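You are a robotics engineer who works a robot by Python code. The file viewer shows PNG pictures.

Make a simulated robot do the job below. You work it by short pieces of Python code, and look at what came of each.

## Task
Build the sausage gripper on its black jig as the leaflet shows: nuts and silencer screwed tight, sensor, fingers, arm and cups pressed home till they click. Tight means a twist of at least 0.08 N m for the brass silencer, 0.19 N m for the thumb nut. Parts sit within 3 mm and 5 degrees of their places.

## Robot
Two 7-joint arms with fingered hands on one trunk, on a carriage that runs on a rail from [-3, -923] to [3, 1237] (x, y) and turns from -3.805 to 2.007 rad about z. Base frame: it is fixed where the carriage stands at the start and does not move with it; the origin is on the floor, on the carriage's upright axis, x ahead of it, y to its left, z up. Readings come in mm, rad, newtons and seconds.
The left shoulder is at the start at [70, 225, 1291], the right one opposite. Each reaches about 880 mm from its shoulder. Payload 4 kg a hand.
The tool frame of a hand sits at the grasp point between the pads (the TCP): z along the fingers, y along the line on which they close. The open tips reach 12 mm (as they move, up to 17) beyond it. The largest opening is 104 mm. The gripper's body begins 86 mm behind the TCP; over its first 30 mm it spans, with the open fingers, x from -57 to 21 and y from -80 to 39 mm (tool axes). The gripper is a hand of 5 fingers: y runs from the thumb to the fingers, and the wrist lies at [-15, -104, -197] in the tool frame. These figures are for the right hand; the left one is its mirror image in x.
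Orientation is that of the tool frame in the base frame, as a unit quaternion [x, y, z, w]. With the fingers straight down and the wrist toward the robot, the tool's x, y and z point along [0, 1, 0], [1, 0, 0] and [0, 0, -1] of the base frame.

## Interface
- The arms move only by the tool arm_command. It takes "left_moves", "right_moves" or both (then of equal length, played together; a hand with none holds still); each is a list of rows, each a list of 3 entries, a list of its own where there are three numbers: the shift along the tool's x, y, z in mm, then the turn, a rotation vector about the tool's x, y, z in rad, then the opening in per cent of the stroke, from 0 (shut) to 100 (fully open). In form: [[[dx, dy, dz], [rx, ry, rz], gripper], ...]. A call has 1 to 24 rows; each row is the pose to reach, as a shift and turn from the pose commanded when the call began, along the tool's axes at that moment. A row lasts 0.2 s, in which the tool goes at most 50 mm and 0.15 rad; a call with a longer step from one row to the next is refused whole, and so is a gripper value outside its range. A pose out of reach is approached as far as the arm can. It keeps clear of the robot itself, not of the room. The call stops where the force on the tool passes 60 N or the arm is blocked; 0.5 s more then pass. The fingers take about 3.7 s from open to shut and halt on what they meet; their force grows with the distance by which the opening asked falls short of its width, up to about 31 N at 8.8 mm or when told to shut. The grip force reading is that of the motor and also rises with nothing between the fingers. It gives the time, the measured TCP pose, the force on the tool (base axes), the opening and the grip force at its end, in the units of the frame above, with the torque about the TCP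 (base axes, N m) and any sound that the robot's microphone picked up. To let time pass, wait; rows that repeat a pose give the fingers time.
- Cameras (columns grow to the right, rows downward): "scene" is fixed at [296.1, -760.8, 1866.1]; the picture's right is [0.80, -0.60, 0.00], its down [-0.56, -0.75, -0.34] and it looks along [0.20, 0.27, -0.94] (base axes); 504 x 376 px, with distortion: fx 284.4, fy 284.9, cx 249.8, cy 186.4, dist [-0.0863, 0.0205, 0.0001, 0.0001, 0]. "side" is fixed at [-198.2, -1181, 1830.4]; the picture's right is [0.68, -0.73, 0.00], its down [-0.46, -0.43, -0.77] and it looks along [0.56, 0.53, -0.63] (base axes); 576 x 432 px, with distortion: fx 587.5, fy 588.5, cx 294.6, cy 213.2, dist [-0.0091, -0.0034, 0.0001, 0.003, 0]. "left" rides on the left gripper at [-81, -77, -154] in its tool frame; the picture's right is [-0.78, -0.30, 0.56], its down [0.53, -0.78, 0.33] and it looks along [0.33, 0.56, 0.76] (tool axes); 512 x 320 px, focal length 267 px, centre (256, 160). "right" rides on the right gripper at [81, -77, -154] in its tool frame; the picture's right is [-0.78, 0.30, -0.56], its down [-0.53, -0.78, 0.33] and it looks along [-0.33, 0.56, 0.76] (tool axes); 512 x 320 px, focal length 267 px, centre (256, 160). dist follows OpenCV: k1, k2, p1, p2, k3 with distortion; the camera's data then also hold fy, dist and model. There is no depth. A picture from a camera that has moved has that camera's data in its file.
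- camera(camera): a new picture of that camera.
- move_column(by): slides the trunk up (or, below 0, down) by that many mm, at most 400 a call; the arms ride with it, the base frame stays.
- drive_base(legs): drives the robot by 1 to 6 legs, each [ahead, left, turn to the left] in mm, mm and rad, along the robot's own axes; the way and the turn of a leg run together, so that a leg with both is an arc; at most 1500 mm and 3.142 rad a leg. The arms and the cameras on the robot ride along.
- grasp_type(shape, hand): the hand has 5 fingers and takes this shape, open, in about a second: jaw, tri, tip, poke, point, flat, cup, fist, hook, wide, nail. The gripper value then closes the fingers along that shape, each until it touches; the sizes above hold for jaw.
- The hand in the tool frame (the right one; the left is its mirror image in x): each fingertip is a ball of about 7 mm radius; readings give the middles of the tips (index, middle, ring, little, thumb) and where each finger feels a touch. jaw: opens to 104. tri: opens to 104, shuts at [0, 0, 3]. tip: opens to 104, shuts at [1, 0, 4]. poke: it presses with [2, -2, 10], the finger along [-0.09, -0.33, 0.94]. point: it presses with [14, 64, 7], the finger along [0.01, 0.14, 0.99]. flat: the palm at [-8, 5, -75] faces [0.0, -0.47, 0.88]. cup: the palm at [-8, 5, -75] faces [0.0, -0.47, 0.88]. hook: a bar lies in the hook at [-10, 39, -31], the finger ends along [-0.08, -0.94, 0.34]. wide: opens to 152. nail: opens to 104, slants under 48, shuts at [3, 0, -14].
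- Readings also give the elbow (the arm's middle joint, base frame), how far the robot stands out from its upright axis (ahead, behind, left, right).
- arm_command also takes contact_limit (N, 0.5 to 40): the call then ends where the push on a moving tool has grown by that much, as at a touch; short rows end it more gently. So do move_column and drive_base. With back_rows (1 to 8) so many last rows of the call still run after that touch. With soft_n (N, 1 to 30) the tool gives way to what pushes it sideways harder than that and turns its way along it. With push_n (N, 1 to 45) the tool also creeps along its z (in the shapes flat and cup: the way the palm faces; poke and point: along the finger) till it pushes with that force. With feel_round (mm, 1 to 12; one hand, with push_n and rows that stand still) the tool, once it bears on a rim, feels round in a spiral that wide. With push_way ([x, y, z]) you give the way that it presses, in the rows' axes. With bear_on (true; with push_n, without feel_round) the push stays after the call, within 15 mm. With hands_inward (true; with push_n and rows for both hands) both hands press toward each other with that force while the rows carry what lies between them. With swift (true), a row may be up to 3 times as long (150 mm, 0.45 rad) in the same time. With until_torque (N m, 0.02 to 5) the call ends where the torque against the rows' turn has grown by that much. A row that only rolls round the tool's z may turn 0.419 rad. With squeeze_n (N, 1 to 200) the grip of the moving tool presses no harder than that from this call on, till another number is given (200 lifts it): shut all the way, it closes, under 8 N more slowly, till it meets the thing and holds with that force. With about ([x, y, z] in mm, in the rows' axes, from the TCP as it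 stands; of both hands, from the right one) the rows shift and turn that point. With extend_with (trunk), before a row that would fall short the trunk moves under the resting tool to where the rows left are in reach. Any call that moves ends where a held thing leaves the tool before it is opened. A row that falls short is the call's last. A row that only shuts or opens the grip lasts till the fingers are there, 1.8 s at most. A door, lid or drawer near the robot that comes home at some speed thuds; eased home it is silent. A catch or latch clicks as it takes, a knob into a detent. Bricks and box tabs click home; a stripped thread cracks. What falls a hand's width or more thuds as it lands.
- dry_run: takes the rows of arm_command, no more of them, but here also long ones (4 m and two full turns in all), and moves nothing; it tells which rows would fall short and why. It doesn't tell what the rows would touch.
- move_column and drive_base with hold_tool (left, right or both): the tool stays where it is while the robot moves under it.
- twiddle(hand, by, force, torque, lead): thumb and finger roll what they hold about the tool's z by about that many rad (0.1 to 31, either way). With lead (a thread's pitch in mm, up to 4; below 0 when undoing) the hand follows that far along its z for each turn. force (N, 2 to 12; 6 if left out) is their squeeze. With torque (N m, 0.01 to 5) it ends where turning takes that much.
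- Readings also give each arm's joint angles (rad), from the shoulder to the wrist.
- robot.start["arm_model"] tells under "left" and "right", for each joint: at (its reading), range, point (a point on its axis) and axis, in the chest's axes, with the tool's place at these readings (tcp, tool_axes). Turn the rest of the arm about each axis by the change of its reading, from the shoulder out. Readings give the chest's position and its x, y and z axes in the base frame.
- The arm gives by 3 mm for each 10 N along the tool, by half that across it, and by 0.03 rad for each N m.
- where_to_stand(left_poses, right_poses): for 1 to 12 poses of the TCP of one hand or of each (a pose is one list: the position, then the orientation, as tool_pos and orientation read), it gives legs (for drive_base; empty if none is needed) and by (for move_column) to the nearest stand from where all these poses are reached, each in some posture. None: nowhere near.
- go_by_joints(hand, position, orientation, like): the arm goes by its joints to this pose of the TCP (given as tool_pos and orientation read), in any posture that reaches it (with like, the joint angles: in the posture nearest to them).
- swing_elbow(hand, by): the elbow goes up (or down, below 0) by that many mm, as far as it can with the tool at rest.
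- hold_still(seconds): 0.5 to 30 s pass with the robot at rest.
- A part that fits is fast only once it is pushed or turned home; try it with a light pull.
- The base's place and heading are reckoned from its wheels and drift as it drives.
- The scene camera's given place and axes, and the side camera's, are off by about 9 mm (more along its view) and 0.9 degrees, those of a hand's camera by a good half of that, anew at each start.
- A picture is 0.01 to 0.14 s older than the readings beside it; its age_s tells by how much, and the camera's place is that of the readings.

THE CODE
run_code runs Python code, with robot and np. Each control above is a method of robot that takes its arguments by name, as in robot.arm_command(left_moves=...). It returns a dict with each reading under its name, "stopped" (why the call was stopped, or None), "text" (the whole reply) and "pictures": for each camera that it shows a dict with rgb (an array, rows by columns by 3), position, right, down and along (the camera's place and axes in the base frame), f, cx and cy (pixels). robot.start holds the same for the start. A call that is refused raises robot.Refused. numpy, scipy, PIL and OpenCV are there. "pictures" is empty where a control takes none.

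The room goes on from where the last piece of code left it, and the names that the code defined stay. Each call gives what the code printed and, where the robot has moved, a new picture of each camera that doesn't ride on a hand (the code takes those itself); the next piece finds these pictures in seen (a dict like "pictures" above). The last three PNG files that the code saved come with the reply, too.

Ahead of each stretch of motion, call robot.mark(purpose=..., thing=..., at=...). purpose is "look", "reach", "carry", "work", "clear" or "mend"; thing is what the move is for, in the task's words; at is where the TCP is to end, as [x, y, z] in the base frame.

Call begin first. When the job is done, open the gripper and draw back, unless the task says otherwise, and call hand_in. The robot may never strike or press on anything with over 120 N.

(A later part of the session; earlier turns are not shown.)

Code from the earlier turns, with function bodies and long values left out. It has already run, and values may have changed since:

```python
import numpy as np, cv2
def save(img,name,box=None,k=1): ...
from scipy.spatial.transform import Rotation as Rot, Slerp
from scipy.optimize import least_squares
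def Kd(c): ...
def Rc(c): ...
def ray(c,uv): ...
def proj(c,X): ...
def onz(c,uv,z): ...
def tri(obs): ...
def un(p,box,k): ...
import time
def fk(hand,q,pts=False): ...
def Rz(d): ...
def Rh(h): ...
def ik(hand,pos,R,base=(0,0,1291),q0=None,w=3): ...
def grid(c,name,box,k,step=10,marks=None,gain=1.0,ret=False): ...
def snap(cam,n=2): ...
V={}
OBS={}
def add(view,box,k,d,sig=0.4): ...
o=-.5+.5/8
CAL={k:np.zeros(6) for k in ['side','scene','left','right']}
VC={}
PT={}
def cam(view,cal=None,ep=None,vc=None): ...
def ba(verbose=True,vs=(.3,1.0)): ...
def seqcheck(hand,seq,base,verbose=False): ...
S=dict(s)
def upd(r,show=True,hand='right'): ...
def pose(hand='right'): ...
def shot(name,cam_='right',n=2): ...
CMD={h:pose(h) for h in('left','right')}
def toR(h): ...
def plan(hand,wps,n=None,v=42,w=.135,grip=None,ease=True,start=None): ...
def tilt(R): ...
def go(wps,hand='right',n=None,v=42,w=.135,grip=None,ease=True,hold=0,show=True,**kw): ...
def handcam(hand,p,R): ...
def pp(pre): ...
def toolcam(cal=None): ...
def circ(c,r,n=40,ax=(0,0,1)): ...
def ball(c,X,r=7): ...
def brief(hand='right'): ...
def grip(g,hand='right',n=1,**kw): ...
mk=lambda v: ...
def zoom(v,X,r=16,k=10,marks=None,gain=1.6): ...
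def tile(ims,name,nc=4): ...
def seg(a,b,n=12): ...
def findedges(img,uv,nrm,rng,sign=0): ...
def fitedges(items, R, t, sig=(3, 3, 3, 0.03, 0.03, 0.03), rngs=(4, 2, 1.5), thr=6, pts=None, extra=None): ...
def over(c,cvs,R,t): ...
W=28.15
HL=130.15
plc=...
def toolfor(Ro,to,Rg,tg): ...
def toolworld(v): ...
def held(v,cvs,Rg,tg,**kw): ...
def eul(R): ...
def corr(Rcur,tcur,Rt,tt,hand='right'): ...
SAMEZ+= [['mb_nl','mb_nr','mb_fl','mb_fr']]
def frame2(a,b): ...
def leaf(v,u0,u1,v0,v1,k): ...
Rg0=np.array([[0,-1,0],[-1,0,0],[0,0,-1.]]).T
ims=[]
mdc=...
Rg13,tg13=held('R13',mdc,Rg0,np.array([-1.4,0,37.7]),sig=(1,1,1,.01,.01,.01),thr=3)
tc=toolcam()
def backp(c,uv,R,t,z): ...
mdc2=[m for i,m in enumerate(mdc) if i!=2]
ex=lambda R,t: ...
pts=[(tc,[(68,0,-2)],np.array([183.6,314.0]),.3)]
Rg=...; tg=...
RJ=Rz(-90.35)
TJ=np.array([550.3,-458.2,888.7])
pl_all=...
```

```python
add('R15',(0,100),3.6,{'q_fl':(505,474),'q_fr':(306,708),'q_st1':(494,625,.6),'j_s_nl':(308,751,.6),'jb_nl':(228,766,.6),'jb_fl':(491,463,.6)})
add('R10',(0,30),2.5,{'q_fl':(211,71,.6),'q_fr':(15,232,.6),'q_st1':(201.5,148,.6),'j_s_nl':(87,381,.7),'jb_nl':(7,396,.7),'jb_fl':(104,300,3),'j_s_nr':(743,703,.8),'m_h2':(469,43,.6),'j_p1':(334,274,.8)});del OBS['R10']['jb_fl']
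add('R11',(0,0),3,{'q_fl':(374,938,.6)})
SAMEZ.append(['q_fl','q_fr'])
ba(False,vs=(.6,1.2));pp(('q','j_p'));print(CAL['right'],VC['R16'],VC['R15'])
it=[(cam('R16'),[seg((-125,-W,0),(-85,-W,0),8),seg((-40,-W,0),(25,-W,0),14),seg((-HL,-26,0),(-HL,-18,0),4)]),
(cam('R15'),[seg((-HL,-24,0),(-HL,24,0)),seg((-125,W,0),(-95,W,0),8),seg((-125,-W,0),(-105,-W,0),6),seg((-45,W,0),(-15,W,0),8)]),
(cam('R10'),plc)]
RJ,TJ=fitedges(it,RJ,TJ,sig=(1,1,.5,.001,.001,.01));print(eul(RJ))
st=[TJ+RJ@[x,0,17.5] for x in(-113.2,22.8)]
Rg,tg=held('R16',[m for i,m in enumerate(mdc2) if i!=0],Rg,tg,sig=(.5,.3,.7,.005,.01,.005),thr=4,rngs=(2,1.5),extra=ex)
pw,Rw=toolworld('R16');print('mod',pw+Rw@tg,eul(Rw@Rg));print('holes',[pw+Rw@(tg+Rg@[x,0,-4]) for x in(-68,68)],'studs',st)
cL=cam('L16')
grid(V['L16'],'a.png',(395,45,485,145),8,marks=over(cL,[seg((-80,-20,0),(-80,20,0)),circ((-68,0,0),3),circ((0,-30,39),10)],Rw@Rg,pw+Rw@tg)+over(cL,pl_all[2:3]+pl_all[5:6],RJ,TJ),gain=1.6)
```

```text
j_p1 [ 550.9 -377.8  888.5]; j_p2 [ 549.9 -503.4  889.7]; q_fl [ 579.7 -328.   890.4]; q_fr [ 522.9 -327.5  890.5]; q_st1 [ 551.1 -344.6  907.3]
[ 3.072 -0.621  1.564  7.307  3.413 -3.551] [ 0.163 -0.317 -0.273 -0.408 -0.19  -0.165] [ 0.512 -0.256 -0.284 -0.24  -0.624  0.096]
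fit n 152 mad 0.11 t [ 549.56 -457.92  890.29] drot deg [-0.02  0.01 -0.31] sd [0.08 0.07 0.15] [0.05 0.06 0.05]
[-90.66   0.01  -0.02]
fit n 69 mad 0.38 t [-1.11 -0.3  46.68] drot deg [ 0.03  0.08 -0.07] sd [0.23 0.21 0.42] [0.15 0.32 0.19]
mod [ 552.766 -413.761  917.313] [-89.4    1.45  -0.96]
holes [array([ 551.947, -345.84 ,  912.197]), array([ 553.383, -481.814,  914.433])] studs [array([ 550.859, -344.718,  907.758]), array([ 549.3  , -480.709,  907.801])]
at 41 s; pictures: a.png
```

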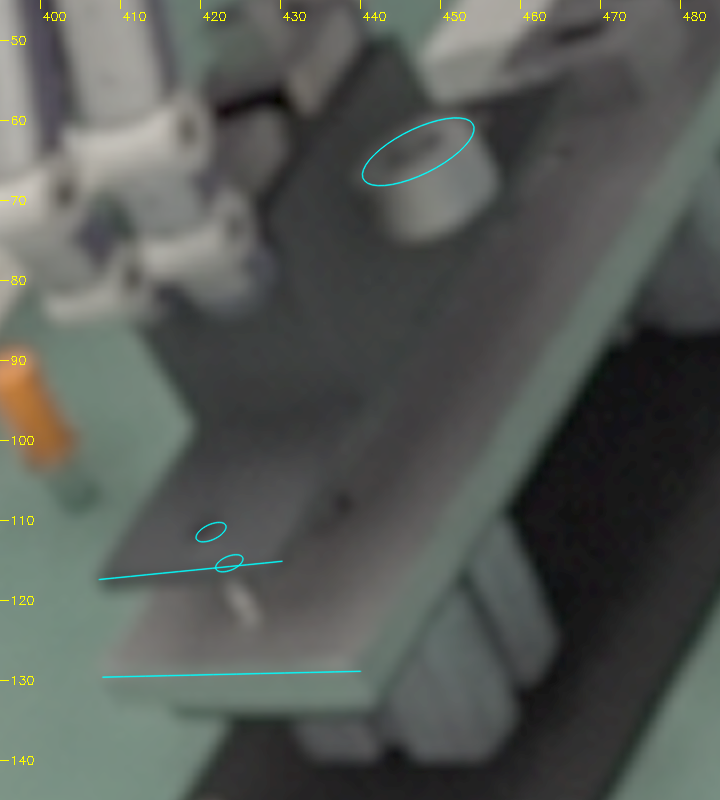

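```python
TM=TJ+RJ@[-45.2,0,4];RM=Rz(-90.6)
p,R=corr(Rw@Rg,pw+Rw@tg,RM,TM+[0,0,20])
go([(p,R)],n=3)
shot('R17')
Rg,tg=held('R17',[m for i,m in enumerate(mdc2) if i!=0],Rg,tg,sig=(.5,.3,.7,.005,.01,.005),thr=4,rngs=(2,1.5),extra=ex)
pw,Rw=toolworld('R17')
plv=[seg((-125,-W,0),(-85,-W,0),8),seg((-40,-W,0),(25,-W,0),14),seg((-HL,-26,0),(-HL,-20,0),4)]
R_,T_=fitedges([(cam('R17'),plv)],RJ,TJ,sig=(.6,.6,.6,.001,.001,.002))
print('mod',pw+Rw@tg,eul(Rw@Rg));print('holes',[pw+Rw@(tg+Rg@[x,0,-4]) for x in(-68,68)],'studs',[T_+R_@[x,0,17.5] for x in(-113.2,22.8)])
grid(V['R17'],'a.png',(110,120,300,320),5,step=20,gain=1.9,marks=over(cam('R17'),plv,R_,T_))
```

```text
t 41.8 pos [ 546.1 -413.5  962.5] hd 88.52 [ 0.78 -1.61] F [-0.2, -0.4, -4.2] M [-0.01, 0.0, 0.03] open 49.1 gf 31.5 stop  {'touch': [[8.5, 32.9, 4.5], [-9.0, 32.0, 3.7], None, None, [0.0, -32.1, 3.0]]}
fit n 69 mad 0.42 t [-1.02 -0.4  46.45] drot deg [ 0.05 -0.03 -0.04] sd [0.23 0.21 0.42] [0.15 0.32 0.2 ]
fit n 27 mad 0.14 t [ 550.05 -457.18  890.95] drot deg [0.01 0.   0.  ] sd [0.17 0.41 0.5 ] [0.06 0.06 0.08]
mod [ 550.469 -411.897  915.766] [-90.57   0.18   0.03]
holes [array([ 551.138, -343.898,  911.802]), array([ 549.776, -479.892,  911.729])] studs [array([ 551.343, -343.987,  908.436]), array([ 549.792, -479.978,  908.456])]
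at 42 s; pictures: scene, side, a.png
```

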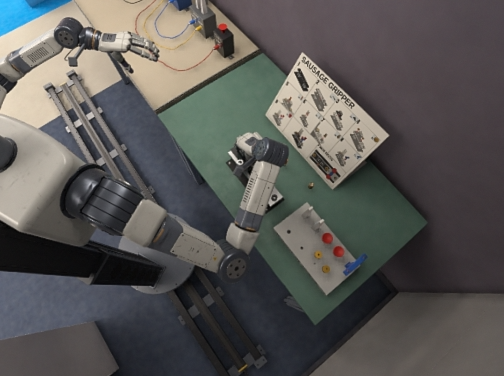

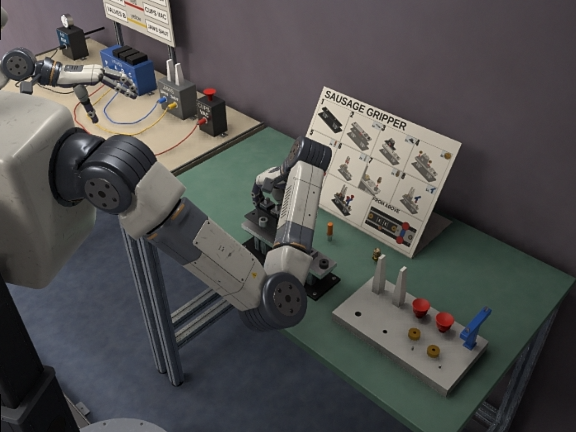

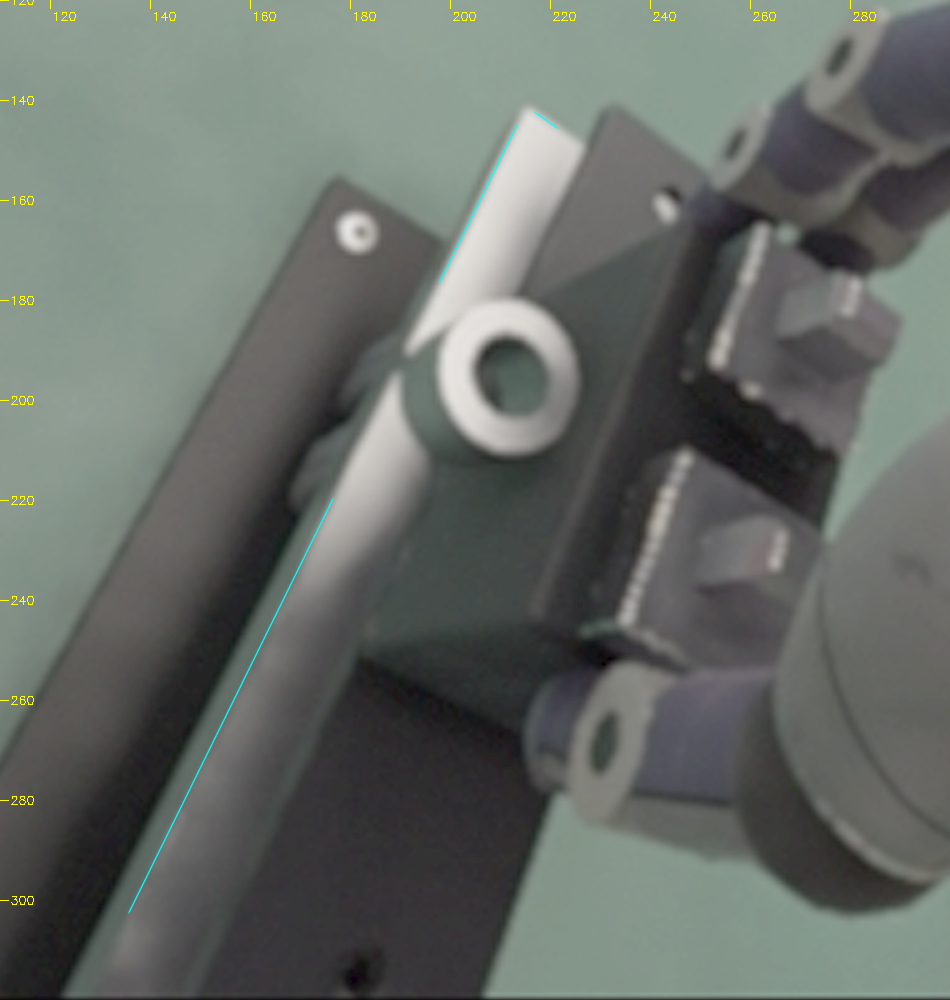

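```python
def rel(d,hand='right',**kw):
    p,R=CMD[hand];return go([(p+np.array(d,float),R)],hand=hand,**kw)
rel([0,0,-27],v=2,ease=False,contact_limit=7)
shot('R18');shot('L18','left')
grid(V['R18'],'a.png',(110,120,300,320),4,step=20,gain=1.9)
grid(V['L18'],'b.png',(390,30,512,160),5,step=20,gain=1.4)
```

```text
t 43.2 pos [ 547.4 -413.3  960. ] hd 88.4 [ 0.32 -1.61] F [-0.1, -0.3, -0.1] M [-0.19, -0.01, -0.05] open 49.6 gf 31.4 stop stopped in row 4 (right hand): the force on the tool changed by as much as was asked {'touch': [[10.0, 32.4, 4.2], [-8.0, 32.1, 4.4], None, None, [0.6, -31.9, 3.2]]}
at 43 s; pictures: scene, side, a.png, b.png
```

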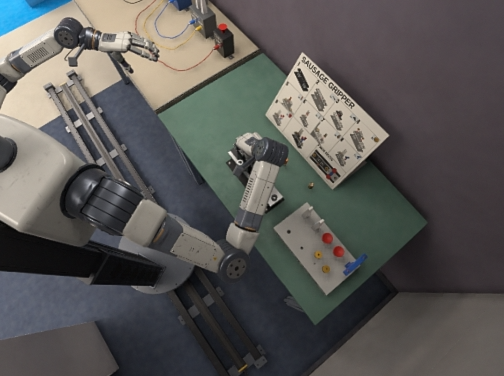

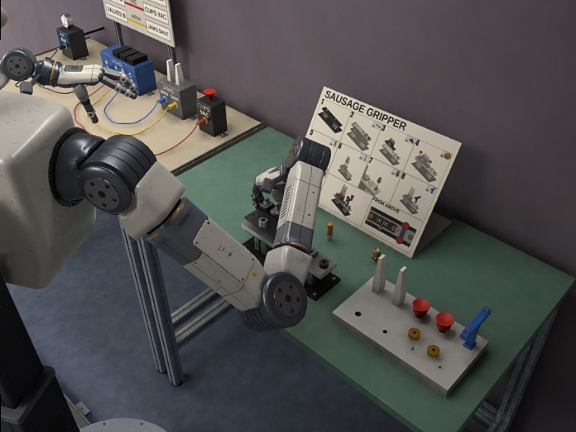

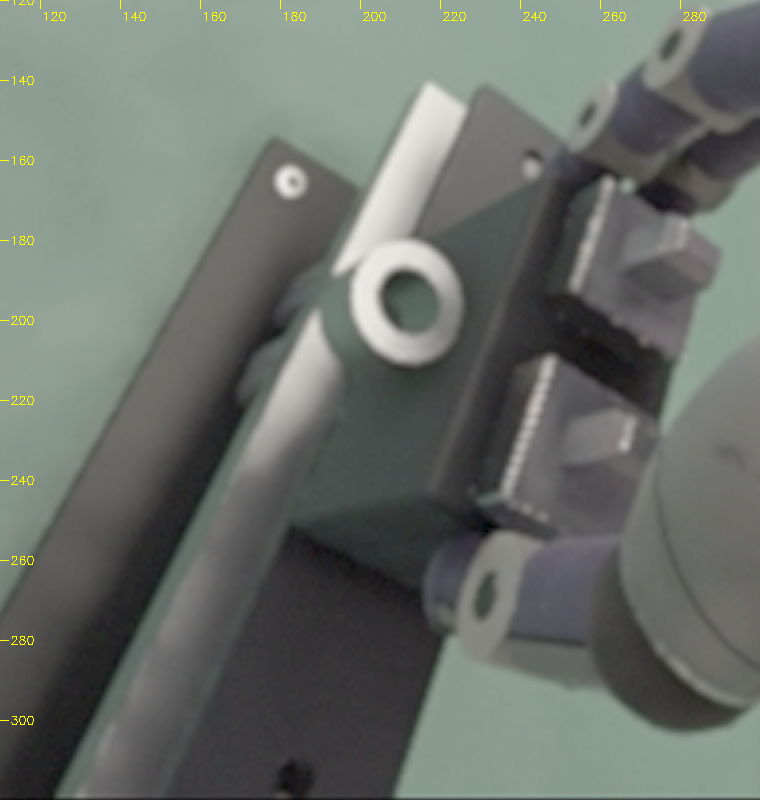

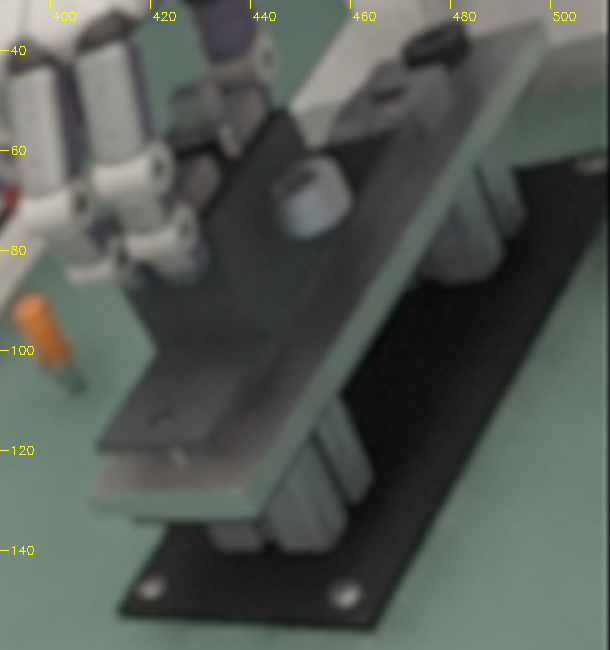

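```python
Rg,tg=held('R18',[m for i,m in enumerate(mdc2) if i!=0]+[circ((68,0,0),3.2,16),circ((-68,0,0),3.2,16)],Rg,tg,sig=(.7,.4,1,.015,.015,.02),thr=3,rngs=(3,2,1.5),extra=ex)
pw,Rw=toolworld('R18')
R_,T_=fitedges([(cam('R18'),plv)],RJ,TJ,sig=(.6,.6,.6,.001,.001,.002))
print('mod',pw+Rw@tg,eul(Rw@Rg));print('holes',[pw+Rw@(tg+Rg@[x,0,-4]) for x in(-68,68)],'studs',[T_+R_@[x,0,17.5] for x in(-113.2,22.8)])
ims=[]
for v in['R17','R18','R18']:
    im=np.clip((V[v]['rgb'].astype(float))*4,0,255).astype(np.uint8)
    m=over(cam(v),pl_all[5:7],R_,T_)+over(toolcam(),[circ((x,0,z),3.2) for x in(-68,68) for z in(0,-4)],Rg,tg) if len(ims)>=4 else None
    ims+=[grid(im,'',(171,297,195,321),12,gain=1.3,ret=True,marks=m),grid(V[v],'',(231,149,255,173),12,gain=1.5,ret=True,marks=m)]
tile(ims[::2]+ims[1::2],'a.png',3)
```

```text
fit n 95 mad 0.34 t [-0.32 -0.6  47.49] drot deg [0.4  1.38 0.09] sd [0.17 0.2  0.36] [0.13 0.18 0.11]
fit n 25 mad 0.10 t [ 549.23 -458.16  890.03] drot deg [-0.01 -0.    0.06] sd [0.18 0.4  0.5 ] [0.06 0.06 0.09]
mod [ 548.527 -413.708  912.33 ] [-90.62   1.55  -0.78]
holes [array([ 549.155, -345.773,  907.385]), array([ 547.682, -481.752,  909.28 ])] studs [array([ 550.409, -344.954,  907.482]), array([ 548.997, -480.947,  907.544])]
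at 43 s; pictures: a.png
```

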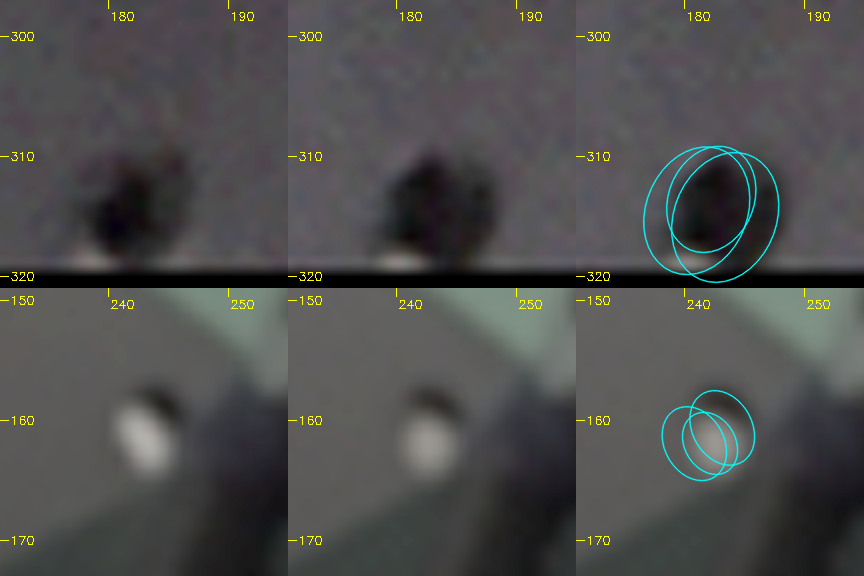

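```python
Rcur=Rw@Rg;tcur=pw+Rw@(tg+Rg@[0,0,-4])
Rt=Slerp([0,1],Rot.from_matrix([Rcur,Rz(-90.6)]))(.5).as_matrix()
p,R=corr(Rcur,tcur,Rt,tcur+[1.1,.7,.6])
go([(p,R)],n=2)
rel([0,0,-23],v=2,ease=False,contact_limit=7)
shot('R19')
grid(V['R19'],'a.png',(110,120,300,320),4,step=20,gain=1.9)
```

```text
t 44.7 pos [ 547.8 -413.2  959.5] hd 88.76 [ 1.12 -2.42] F [-0.4, -1.1, -3.7] M [-0.08, -0.03, -0.01] open 49.5 gf 31.1 stop  {'touch': [[10.2, 32.5, 4.6], [-7.4, 32.2, 3.1], None, None, [0.7, -31.8, 2.8]]}
t 47.6 pos [ 547.4 -412.6  942.8] hd 88.88 [ 1.12 -2.42] F [0.6, -0.9, -1.8] M [-0.12, 0.02, 0.06] open 49.5 gf 31.3 stop stopped in row 12 (right hand): the force on the tool changed by as much as was asked {'touch': [[8.2, 32.1, 4.9], [-8.3, 31.9, 3.8], None, None, [1.4, -32.8, 2.7]]}
at 48 s; pictures: scene, side, a.png
```

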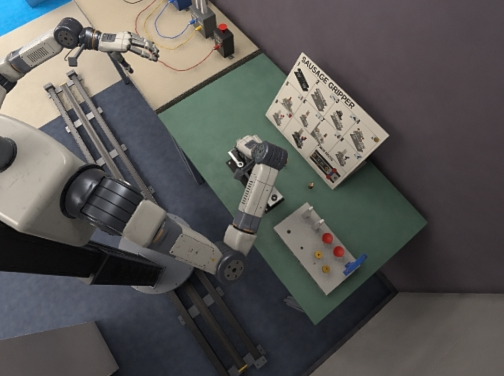

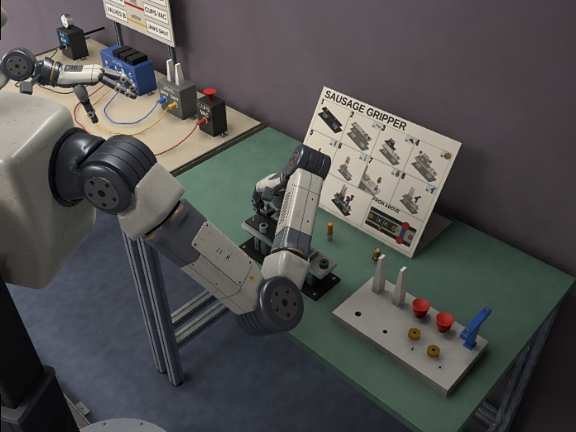

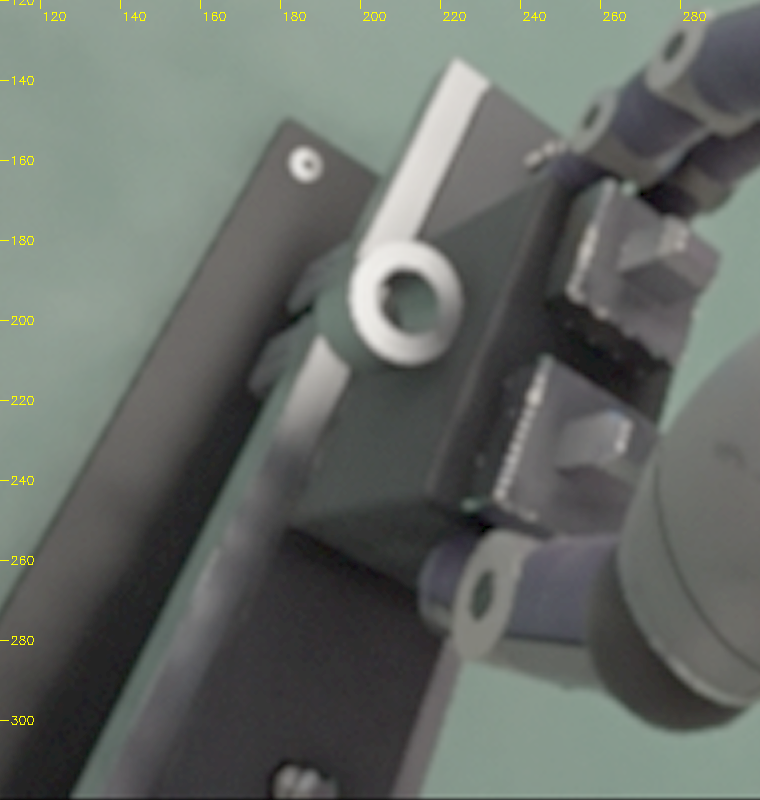

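```python
robot.mark(purpose='clear',thing='gripper body',at=[548,-413,990])
grip(80)
pp(('nut','t_','cup'))
robot.mark(purpose='reach',thing='thumb nut',at=[550,-822,855])
p0,R0=CMD['right']
go([(p0+[1,0,42],R0),((545,-520,1000),65)])
shot('R20')
go([((535,-780,965),15)],grip=100)
upd(robot.grasp_type(shape='tip',hand='right'),False);brief();print(S['right_fingertips'],S['right_joint angles'],S['right_elbow'])
shot('R21');shot('L21','left')
grid(V['R20'],'a.png',(100,40,340,320),4.5,step=20,gain=1.4)
grid(V['R21'],'b.png',(0,0,400,320),3.5,step=20,gain=1.1)
```

```text
t 49.8 pos [ 546.7 -413.2  942.8] hd 88.77 [ 1.23 -2.42] F [-0.5, 0.1, -0.1] M [-0.03, -0.03, 0.01] open 84.5 gf 0.0 stop  {'mean force': [-0.14, -0.13, -0.36]}
tips [[9.4, 48.8, 4.2], [-8.7, 49.0, 3.8], [-24.8, -6.9, -56.6], [-37.0, -7.5, -61.4], [-0.2, -49.3, 2.9]]
t_fl [ 649.7 -649.1  843.3]; t_nl [ 489.2 -648.7  843.3]; t_h1 [ 524.1 -692.9  843.3]; t_nr [ 488.9 -937.   843.3]; t_h2 [ 523.5 -764.9  843.3]; nut1 [ 551.3 -818.1  859.1]; nut2 [ 540.6 -870.3  859.1]; cup1 [ 608.4 -793.5  879.6]; cup2 [ 608.5 -851.4  879.6]
t 51.4 pos [ 544.9 -519.8  998.8] hd 65.18 [ 0.2  -0.16] F [0.0, 0.1, 0.7] M [0.01, -0.03, 0.02] open 84.5 gf 0.0 stop  {}
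t 53.5 pos [ 536.9 -779.4  965.5] hd 15.11 [-0.16 -0.02] F [-0.4, 0.1, -0.2] M [0.0, -0.03, 0.0] open 98.4 gf 0.1 stop  {}
t 54.4 pos [ 536.8 -779.5  965.8] hd 15.11 [0. 0.] F [-0.3, 0.0, 0.3] M [0.0, 0.01, -0.02] open 90.9 gf 0.0 stop  {}
[[0.1, 58.1, 2.7], [-9.8, -2.8, -42.1], [-24.8, -6.9, -56.6], [-37.0, -7.5, -61.4], [-0.1, -59.9, 1.0]] [-0.461, 0.606, 1.199, 1.696, 1.079, -1.445, -0.574] [164.5, -706.1, 1046.2]
at 55 s; pictures: scene, side, a.png, b.png
```

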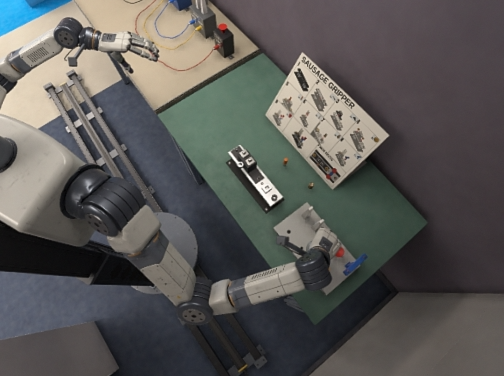

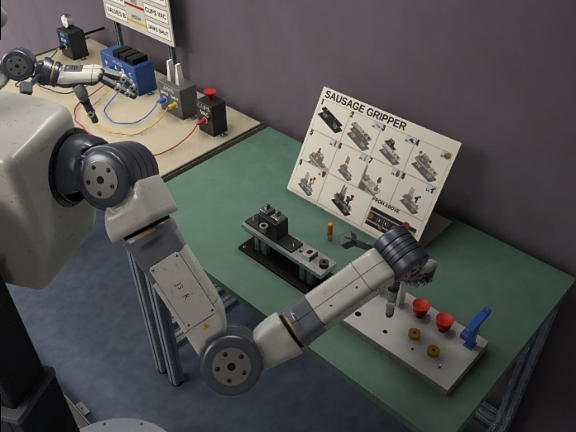

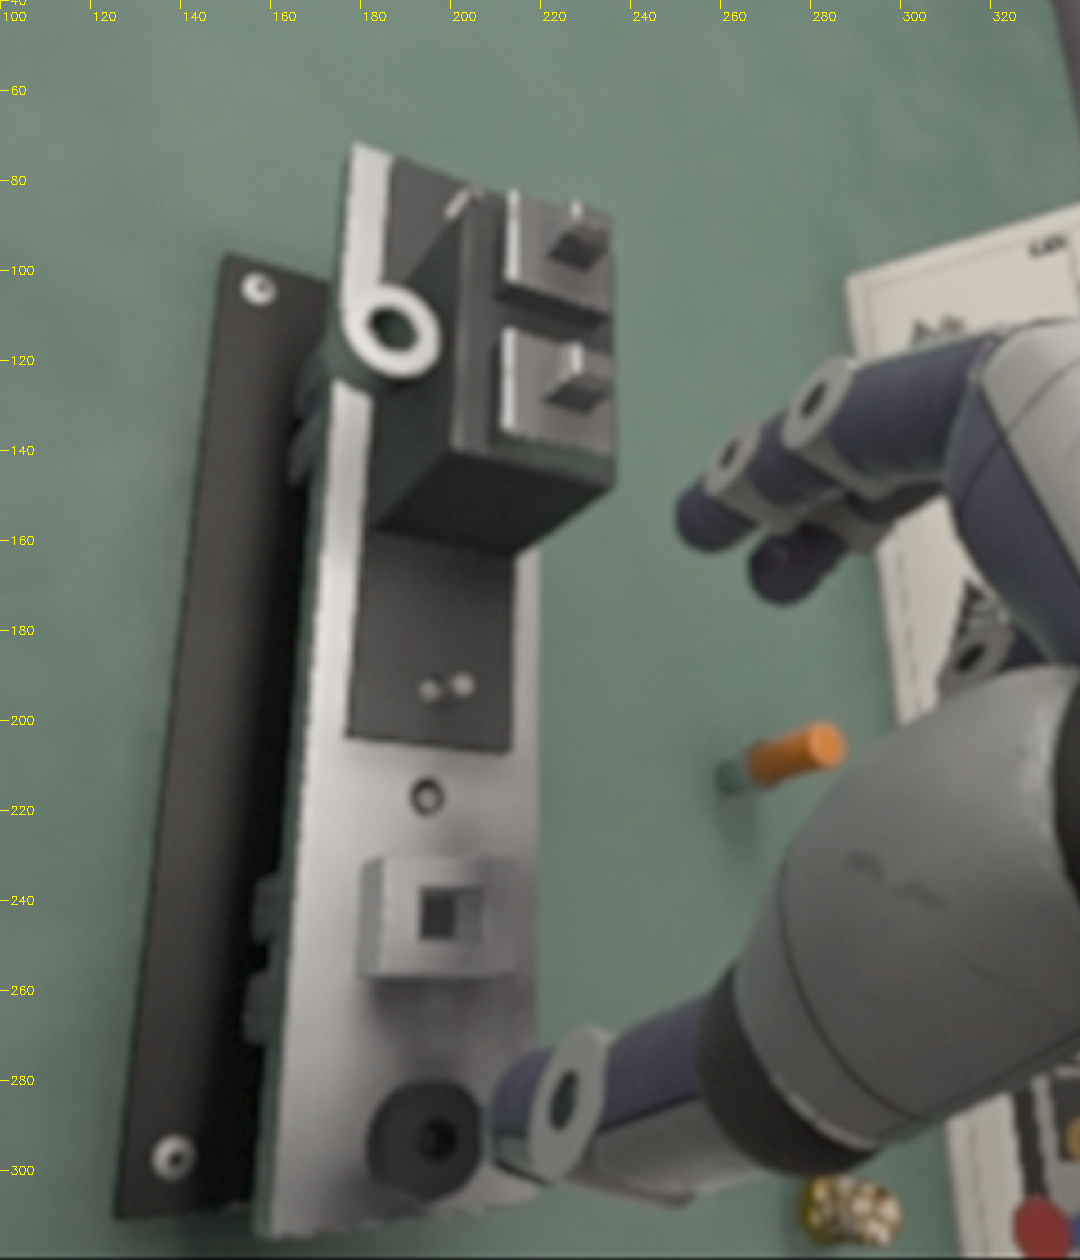

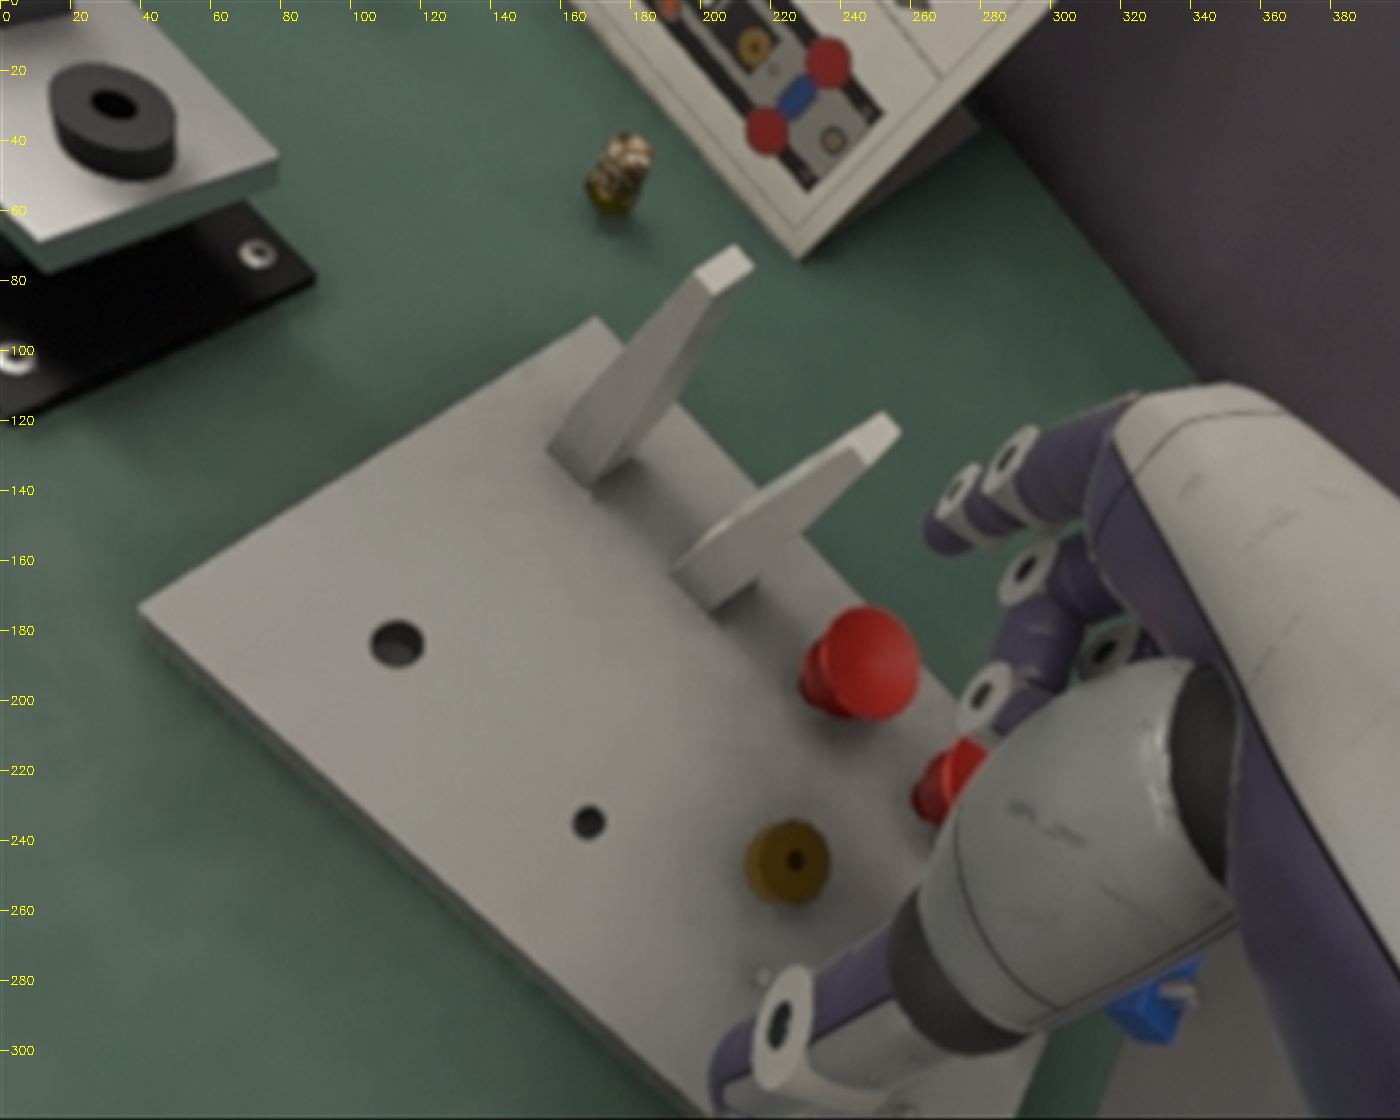

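```python
add('R20',(100,40),4.5,{'q_fr':(354,142),'jb_nl':(226,253,.6),'j_s_nl':(262,288),'j_s_nr':(176,1159),'jb_nr':(118,1219,.7),'q_hs':(427,797),'q_st2':(463,685),'q_boss':(437,1141),'q_br':(273,1238,.7),'q_ring':(393,330),'sen_top':(827,745),'leaf_bl':(846,276),'sil_top':(884,1214,1)})
add('R21',(0,0),3.5,{'q_boss':(114,105),'q_br':(39,241),'q_bl':(279,155),'j_s_fr':(259,252),'jb_fr':(317,276,.6),'t_fl':(597,316),'t_nl':(138,607),'t_h1':(397,644),'t_h2':(589,823),'nut1':(796,861),'leaf_br':(799,260),'sil_top':(634,146,1),'cup1':(872,662,.8),'f1_top':(724,269),'f2_top':(875,439),'f1_b':(589,489,.7),'f2_b':(713,612,.7)},.45)
add('R1',(0,0),2.5,{'f1_top':(599,366),'f2_top':(648,440),'cup1':(635,534,.7)},.5)
add('side0',(360+o,240+o),9,{'f1_top':(198,153),'f2_top':(391,262),'f1_b':(166,491),'f2_b':(350,606),'nut1':(492,832),'nut2':(662,988),'cup1':(550,582),'cup2':(763,710),'t_h2':(225,824)},.35)
add('R11',(0,0),3,{'q_boss':(1052,942,.6)})
add('R19',(110,120),4,{'q_ring':(409,300),'q_fr':(456,56),'jb_nl':(287,117,.6),'j_s_nl':(307,164),'q_st2':(319,786,1)})
SAMEZ[-1]+=['q_hs','q_br','q_bl'];SAMEZ+=[['f1_top','f2_top'],['f1_b','f2_b']]
t0=time.time();ba(False,vs=(.6,1.2));pp(('q','nut','t_h','f','cup','s'));print(CAL['right'],time.time()-t0)
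n1=PT['nut1']
def cyl(c,r,h): return [circ(c,r),circ(np.array(c)-[0,0,h],r)]
tile([zoom(v,n1-[0,0,5],r=rr,k=160/rr,marks=m and [proj(cam(v),x) for x in cyl(n1,12.5,10)+[circ([*n1[:2],PT['t_h2'][2]],6)]]) for m in(None,1) for v,rr in[('R21',20),('R1',16),('side0',10),('scene0',8)]],'a.png')
```

```text
t_h1 [ 523.6 -692.9  843.5]; t_h2 [ 523.3 -764.9  843.5]; nut1 [ 551.5 -817.7  858.6]; nut2 [ 540.7 -870.3  858.6]; cup1 [ 608.3 -793.3  878.9]; cup2 [ 608.5 -851.1  878.9]; sen_top [ 684.9 -476.9  873.5]; sil_top [ 705.4 -608.5  855.1]; q_fl [ 579.6 -328.   890.7]; q_fr [ 522.9 -327.5  890.8]; q_st1 [ 551.1 -344.6  907.4]; f1_top [ 609.4 -683.2  947. ]; f2_top [ 609.2 -738.4  947. ]; f1_b [ 597.4 -693.   846.1]; f2_b [ 597.5 -748.5  846.1]; q_boss [ 548.3 -573.   903. ]; q_st2 [ 550.2 -480.2  906.5]; q_br [ 520.3 -587.4  890.7]; q_ring [ 519.7 -412.7  937.2]
[ 2.909 -0.629  1.809  6.848  3.721 -3.625] 7.9694342613220215
at 55 s; pictures: a.png
```

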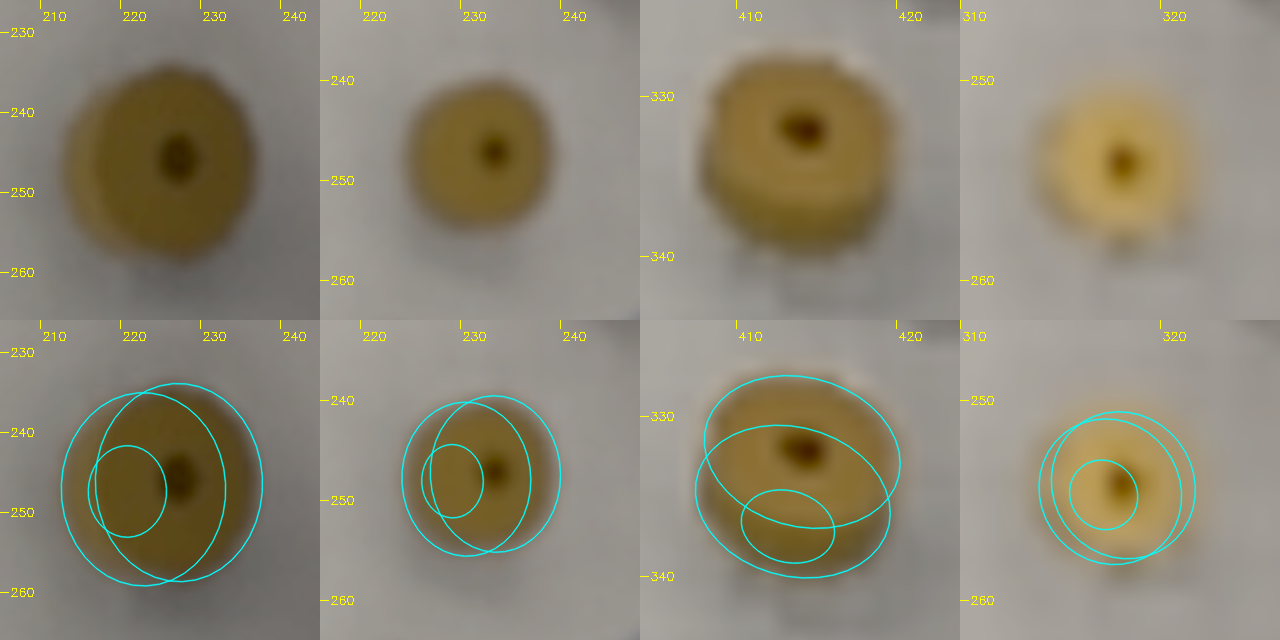

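```python
go([((551.5,-817.7,882),0)],grip=38,v=14,hold=2);print(S['right_fingertips'])
shot('R22');c=cam('R22')
grid(V['R22'],'a.png',(130,60,370,300),4.5,step=20,gain=1.3,marks=[proj(c,n1),proj(c,PT['cup1']),proj(c,PT['t_h2'])]+[ball(toolcam(),x,6) for x in S['right_fingertips']])
```

```text
t 58.9 pos [ 553.1 -817.1  882.7] hd -0.0 [-0.16  0.16] F [0.7, 0.4, -0.2] M [0.03, 0.0, 0.01] open 39.1 gf 0.0 stop  {'mean force': [-0.23, 0.19, -0.11]}
[[0.1, 27.2, 4.0], [-8.7, -4.3, -47.4], [-25.0, -6.4, -55.4], [-36.3, -9.2, -62.1], [-0.1, -26.8, 3.1]]
at 59 s; pictures: scene, side, a.png
```

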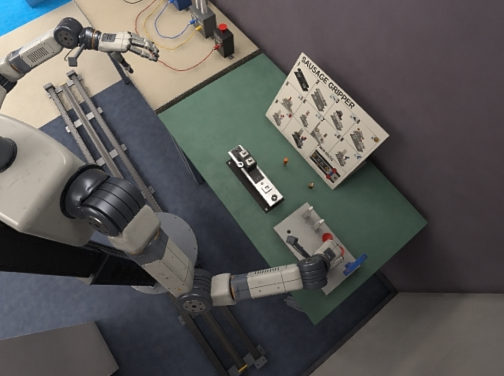

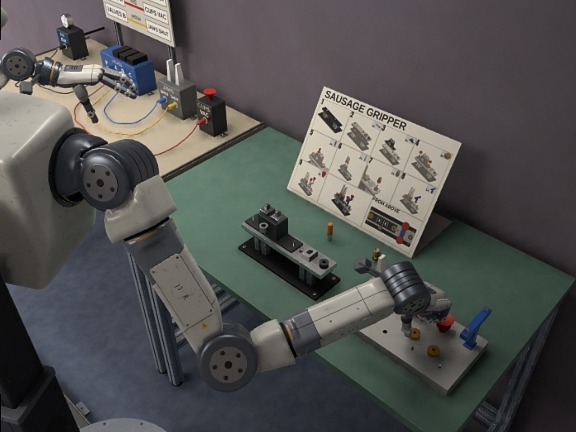

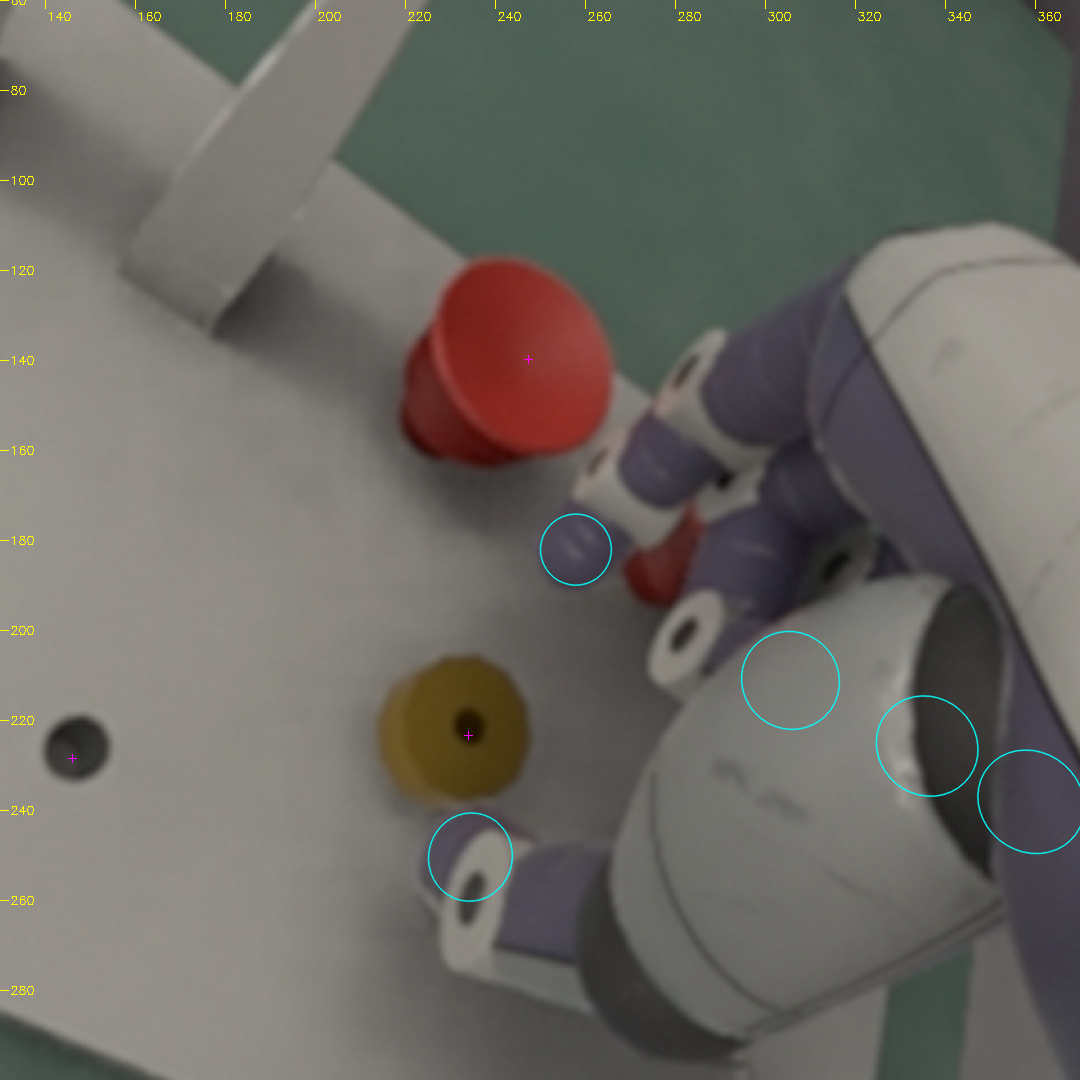

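```python
add('R22',(130,60),4.5,{'nut1':(469,726),'t_h2':(77,748),'f2_b':(213,336,.7),'cup1':(523,355,1.2)},.35)
def localize(v,sp=.6,sr=1.2):
    ns=[n for n in OBS[v] if n in PT];ob=np.array([OBS[v][n] for n in ns])
    def f(x):
        z=((proj(cam(v,vc={v:x}),[PT[n] for n in ns])-ob[:,:2])/np.hypot(ob[:,2:],.3)).ravel();return np.r_[z/(1+(z/2.5)**2)**.25,x[:3]/sp,x[3:]/sr]
    VC[v]=least_squares(f,np.zeros(6)).x;return VC[v]
print(localize('R22'));pw,Rw=toolworld('R22');print(pw,CMD['right'][0])
X=onz(cam('R22'),OBS['R22']['nut1'][:2],858.6);print(X,Rw.T@(X-pw))
d=X-pw;d[2]=857.2-pw[2]
rel(d,v=8)
shot('R23')
grid(V['R23'],'a.png',(200,150,320,290),6,step=20,gain=1.3,marks=[proj(toolcam(),circ((0,0,-1.4),12)),proj(toolcam(),(0,0,-1.4))])
```

```text
[-1.126 -0.166  0.251 -0.087  0.624 -0.413]
[ 553.322 -815.412  882.408] [ 551.5 -817.7  882. ]
[ 551.783 -817.464  858.6  ] [-1.991 -1.405 23.822]
t 60.2 pos [ 550.2 -819.7  857.1] hd 0.16 [-0.16  0.16] F [0.3, 0.4, -0.7] M [-0.01, -0.04, -0.01] open 39.1 gf 0.0 stop  {}
at 60 s; pictures: scene, side, a.png
```

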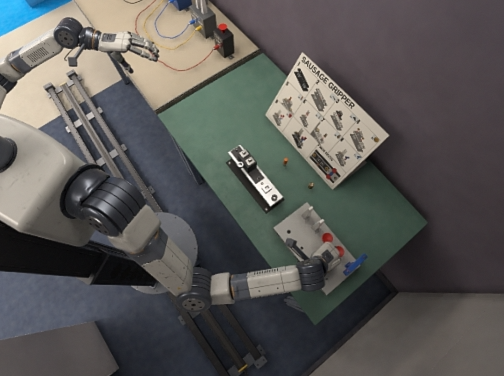

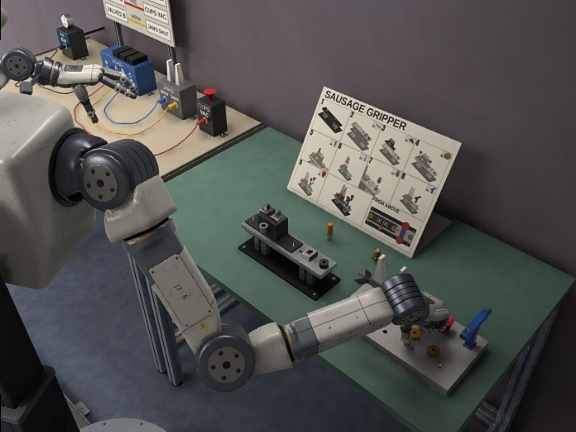

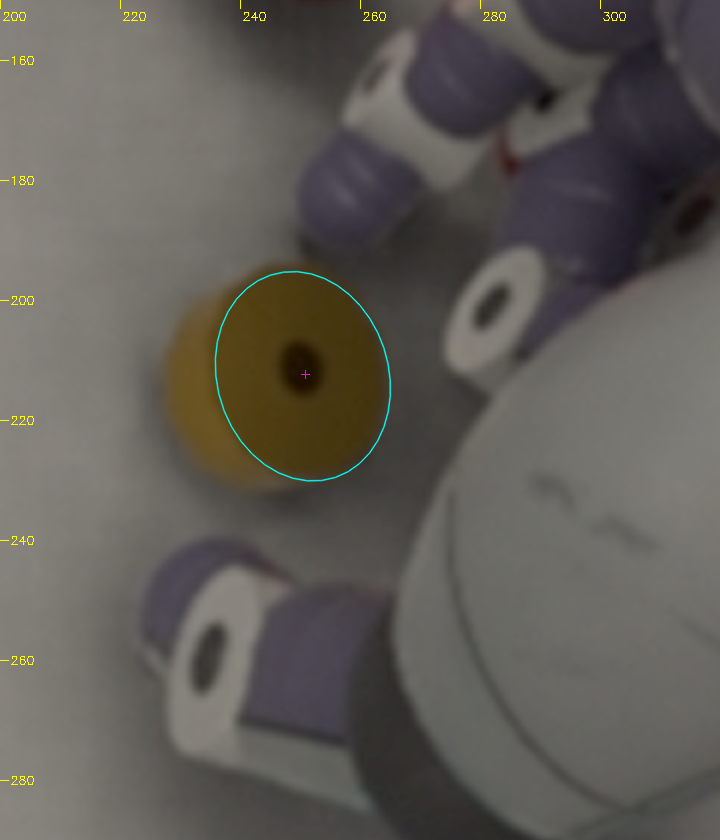

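```python
grip(0,n=1,squeeze_n=12)
shot('R24')
robot.mark(purpose='carry',thing='thumb nut',at=[550.2,-480.3,920])
rel([0,0,25],v=10)
shot('R25');print(S['right_fingertips'])
tile([grid(V[v],'',(200,160,320,280),5,step=20,gain=1.4,marks=[proj(toolcam(),circ((0,0,-1.4),12)),proj(toolcam(),(0,0,-1.4))],ret=True) for v in('R24','R25')],'a.png',2)
```

```text
t 61.8 pos [ 550.1 -819.9  856.8] hd 0.16 [-0.16  0.16] F [-0.4, 0.7, 0.8] M [0.01, 0.03, -0.02] open 16.3 gf 12.0 stop  {'mean force': [0.05, 0.0, 0.12], 'touch': [[-0.4, 11.1, 4.3], None, None, None, [-1.2, -12.7, 3.2]]}
tips [[0.2, 15.5, 4.1], [-9.7, -4.6, -51.7], [-24.3, -6.5, -59.9], [-36.2, -8.2, -66.0], [0.3, -17.7, 3.2]]
t 63.0 pos [ 550.3 -819.4  880.9] hd -0.0 [-0.16  0.16] F [-0.1, -0.4, -1.1] M [-0.03, 0.04, -0.01] open 16.2 gf 12.1 stop  {'touch': [[0.2, 11.6, 4.4], None, None, None, [-0.4, -13.0, 3.0]]}
[[0.2, 15.5, 4.1], [-9.2, -2.7, -59.4], [-25.5, -4.1, -65.0], [-36.8, -5.0, -70.5], [0.3, -17.7, 3.2]]
at 63 s; pictures: scene, side, a.png
```

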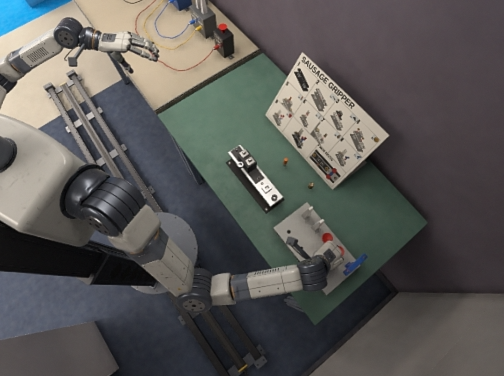

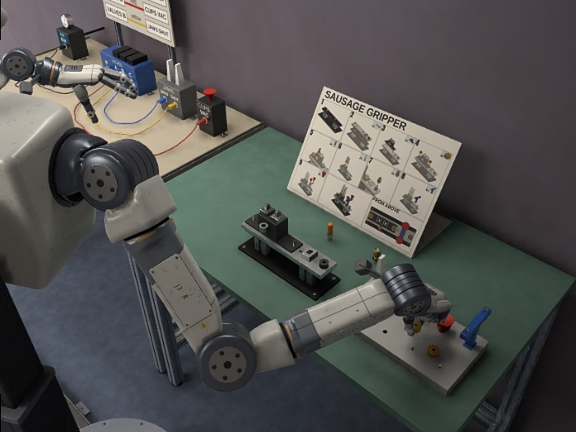

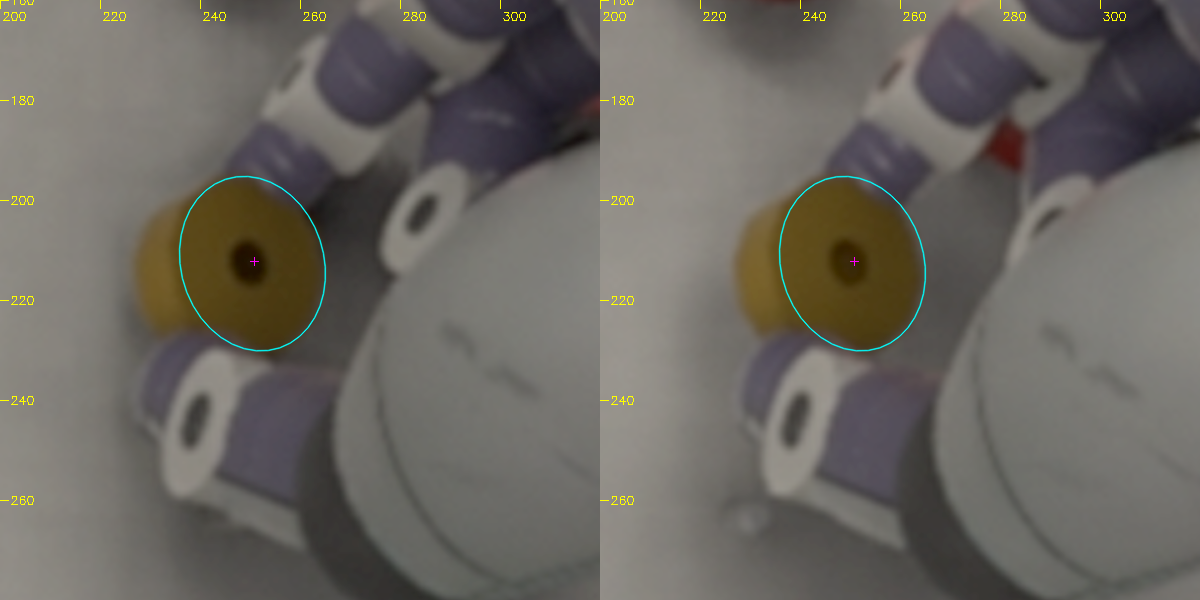

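```python
go([((537,-770,930),3),((540,-620,945),8),((549,-503,932),8)]);print(S['right_joint angles'],S['right_elbow'])
shot('R26');c=cam('R26')
def marksof(v,pre=('q','j_s','jb','sen','sil','leaf_b')): return [proj(cam(v),PT[n]) for n in PT if n.startswith(pre)]
grid(V['R26'],'a.png',(0,40,340,320),4,step=20,gain=1.4,marks=marksof('R26'))
```

```text
t 65.2 pos [ 548.1 -502.1  932.1] hd 8.03 [-0.06 -0.25] F [0.4, 0.3, -0.1] M [0.02, 0.0, 0.01] open 16.2 gf 12.0 stop  {'touch': [[-0.7, 10.6, 3.9], None, None, None, [-0.8, -12.6, 3.2]]}
[-0.218, 0.311, 0.532, 2.215, 0.382, -1.484, 0.087] [173.6, -589.7, 977.0]
at 65 s; pictures: scene, side, a.png
```

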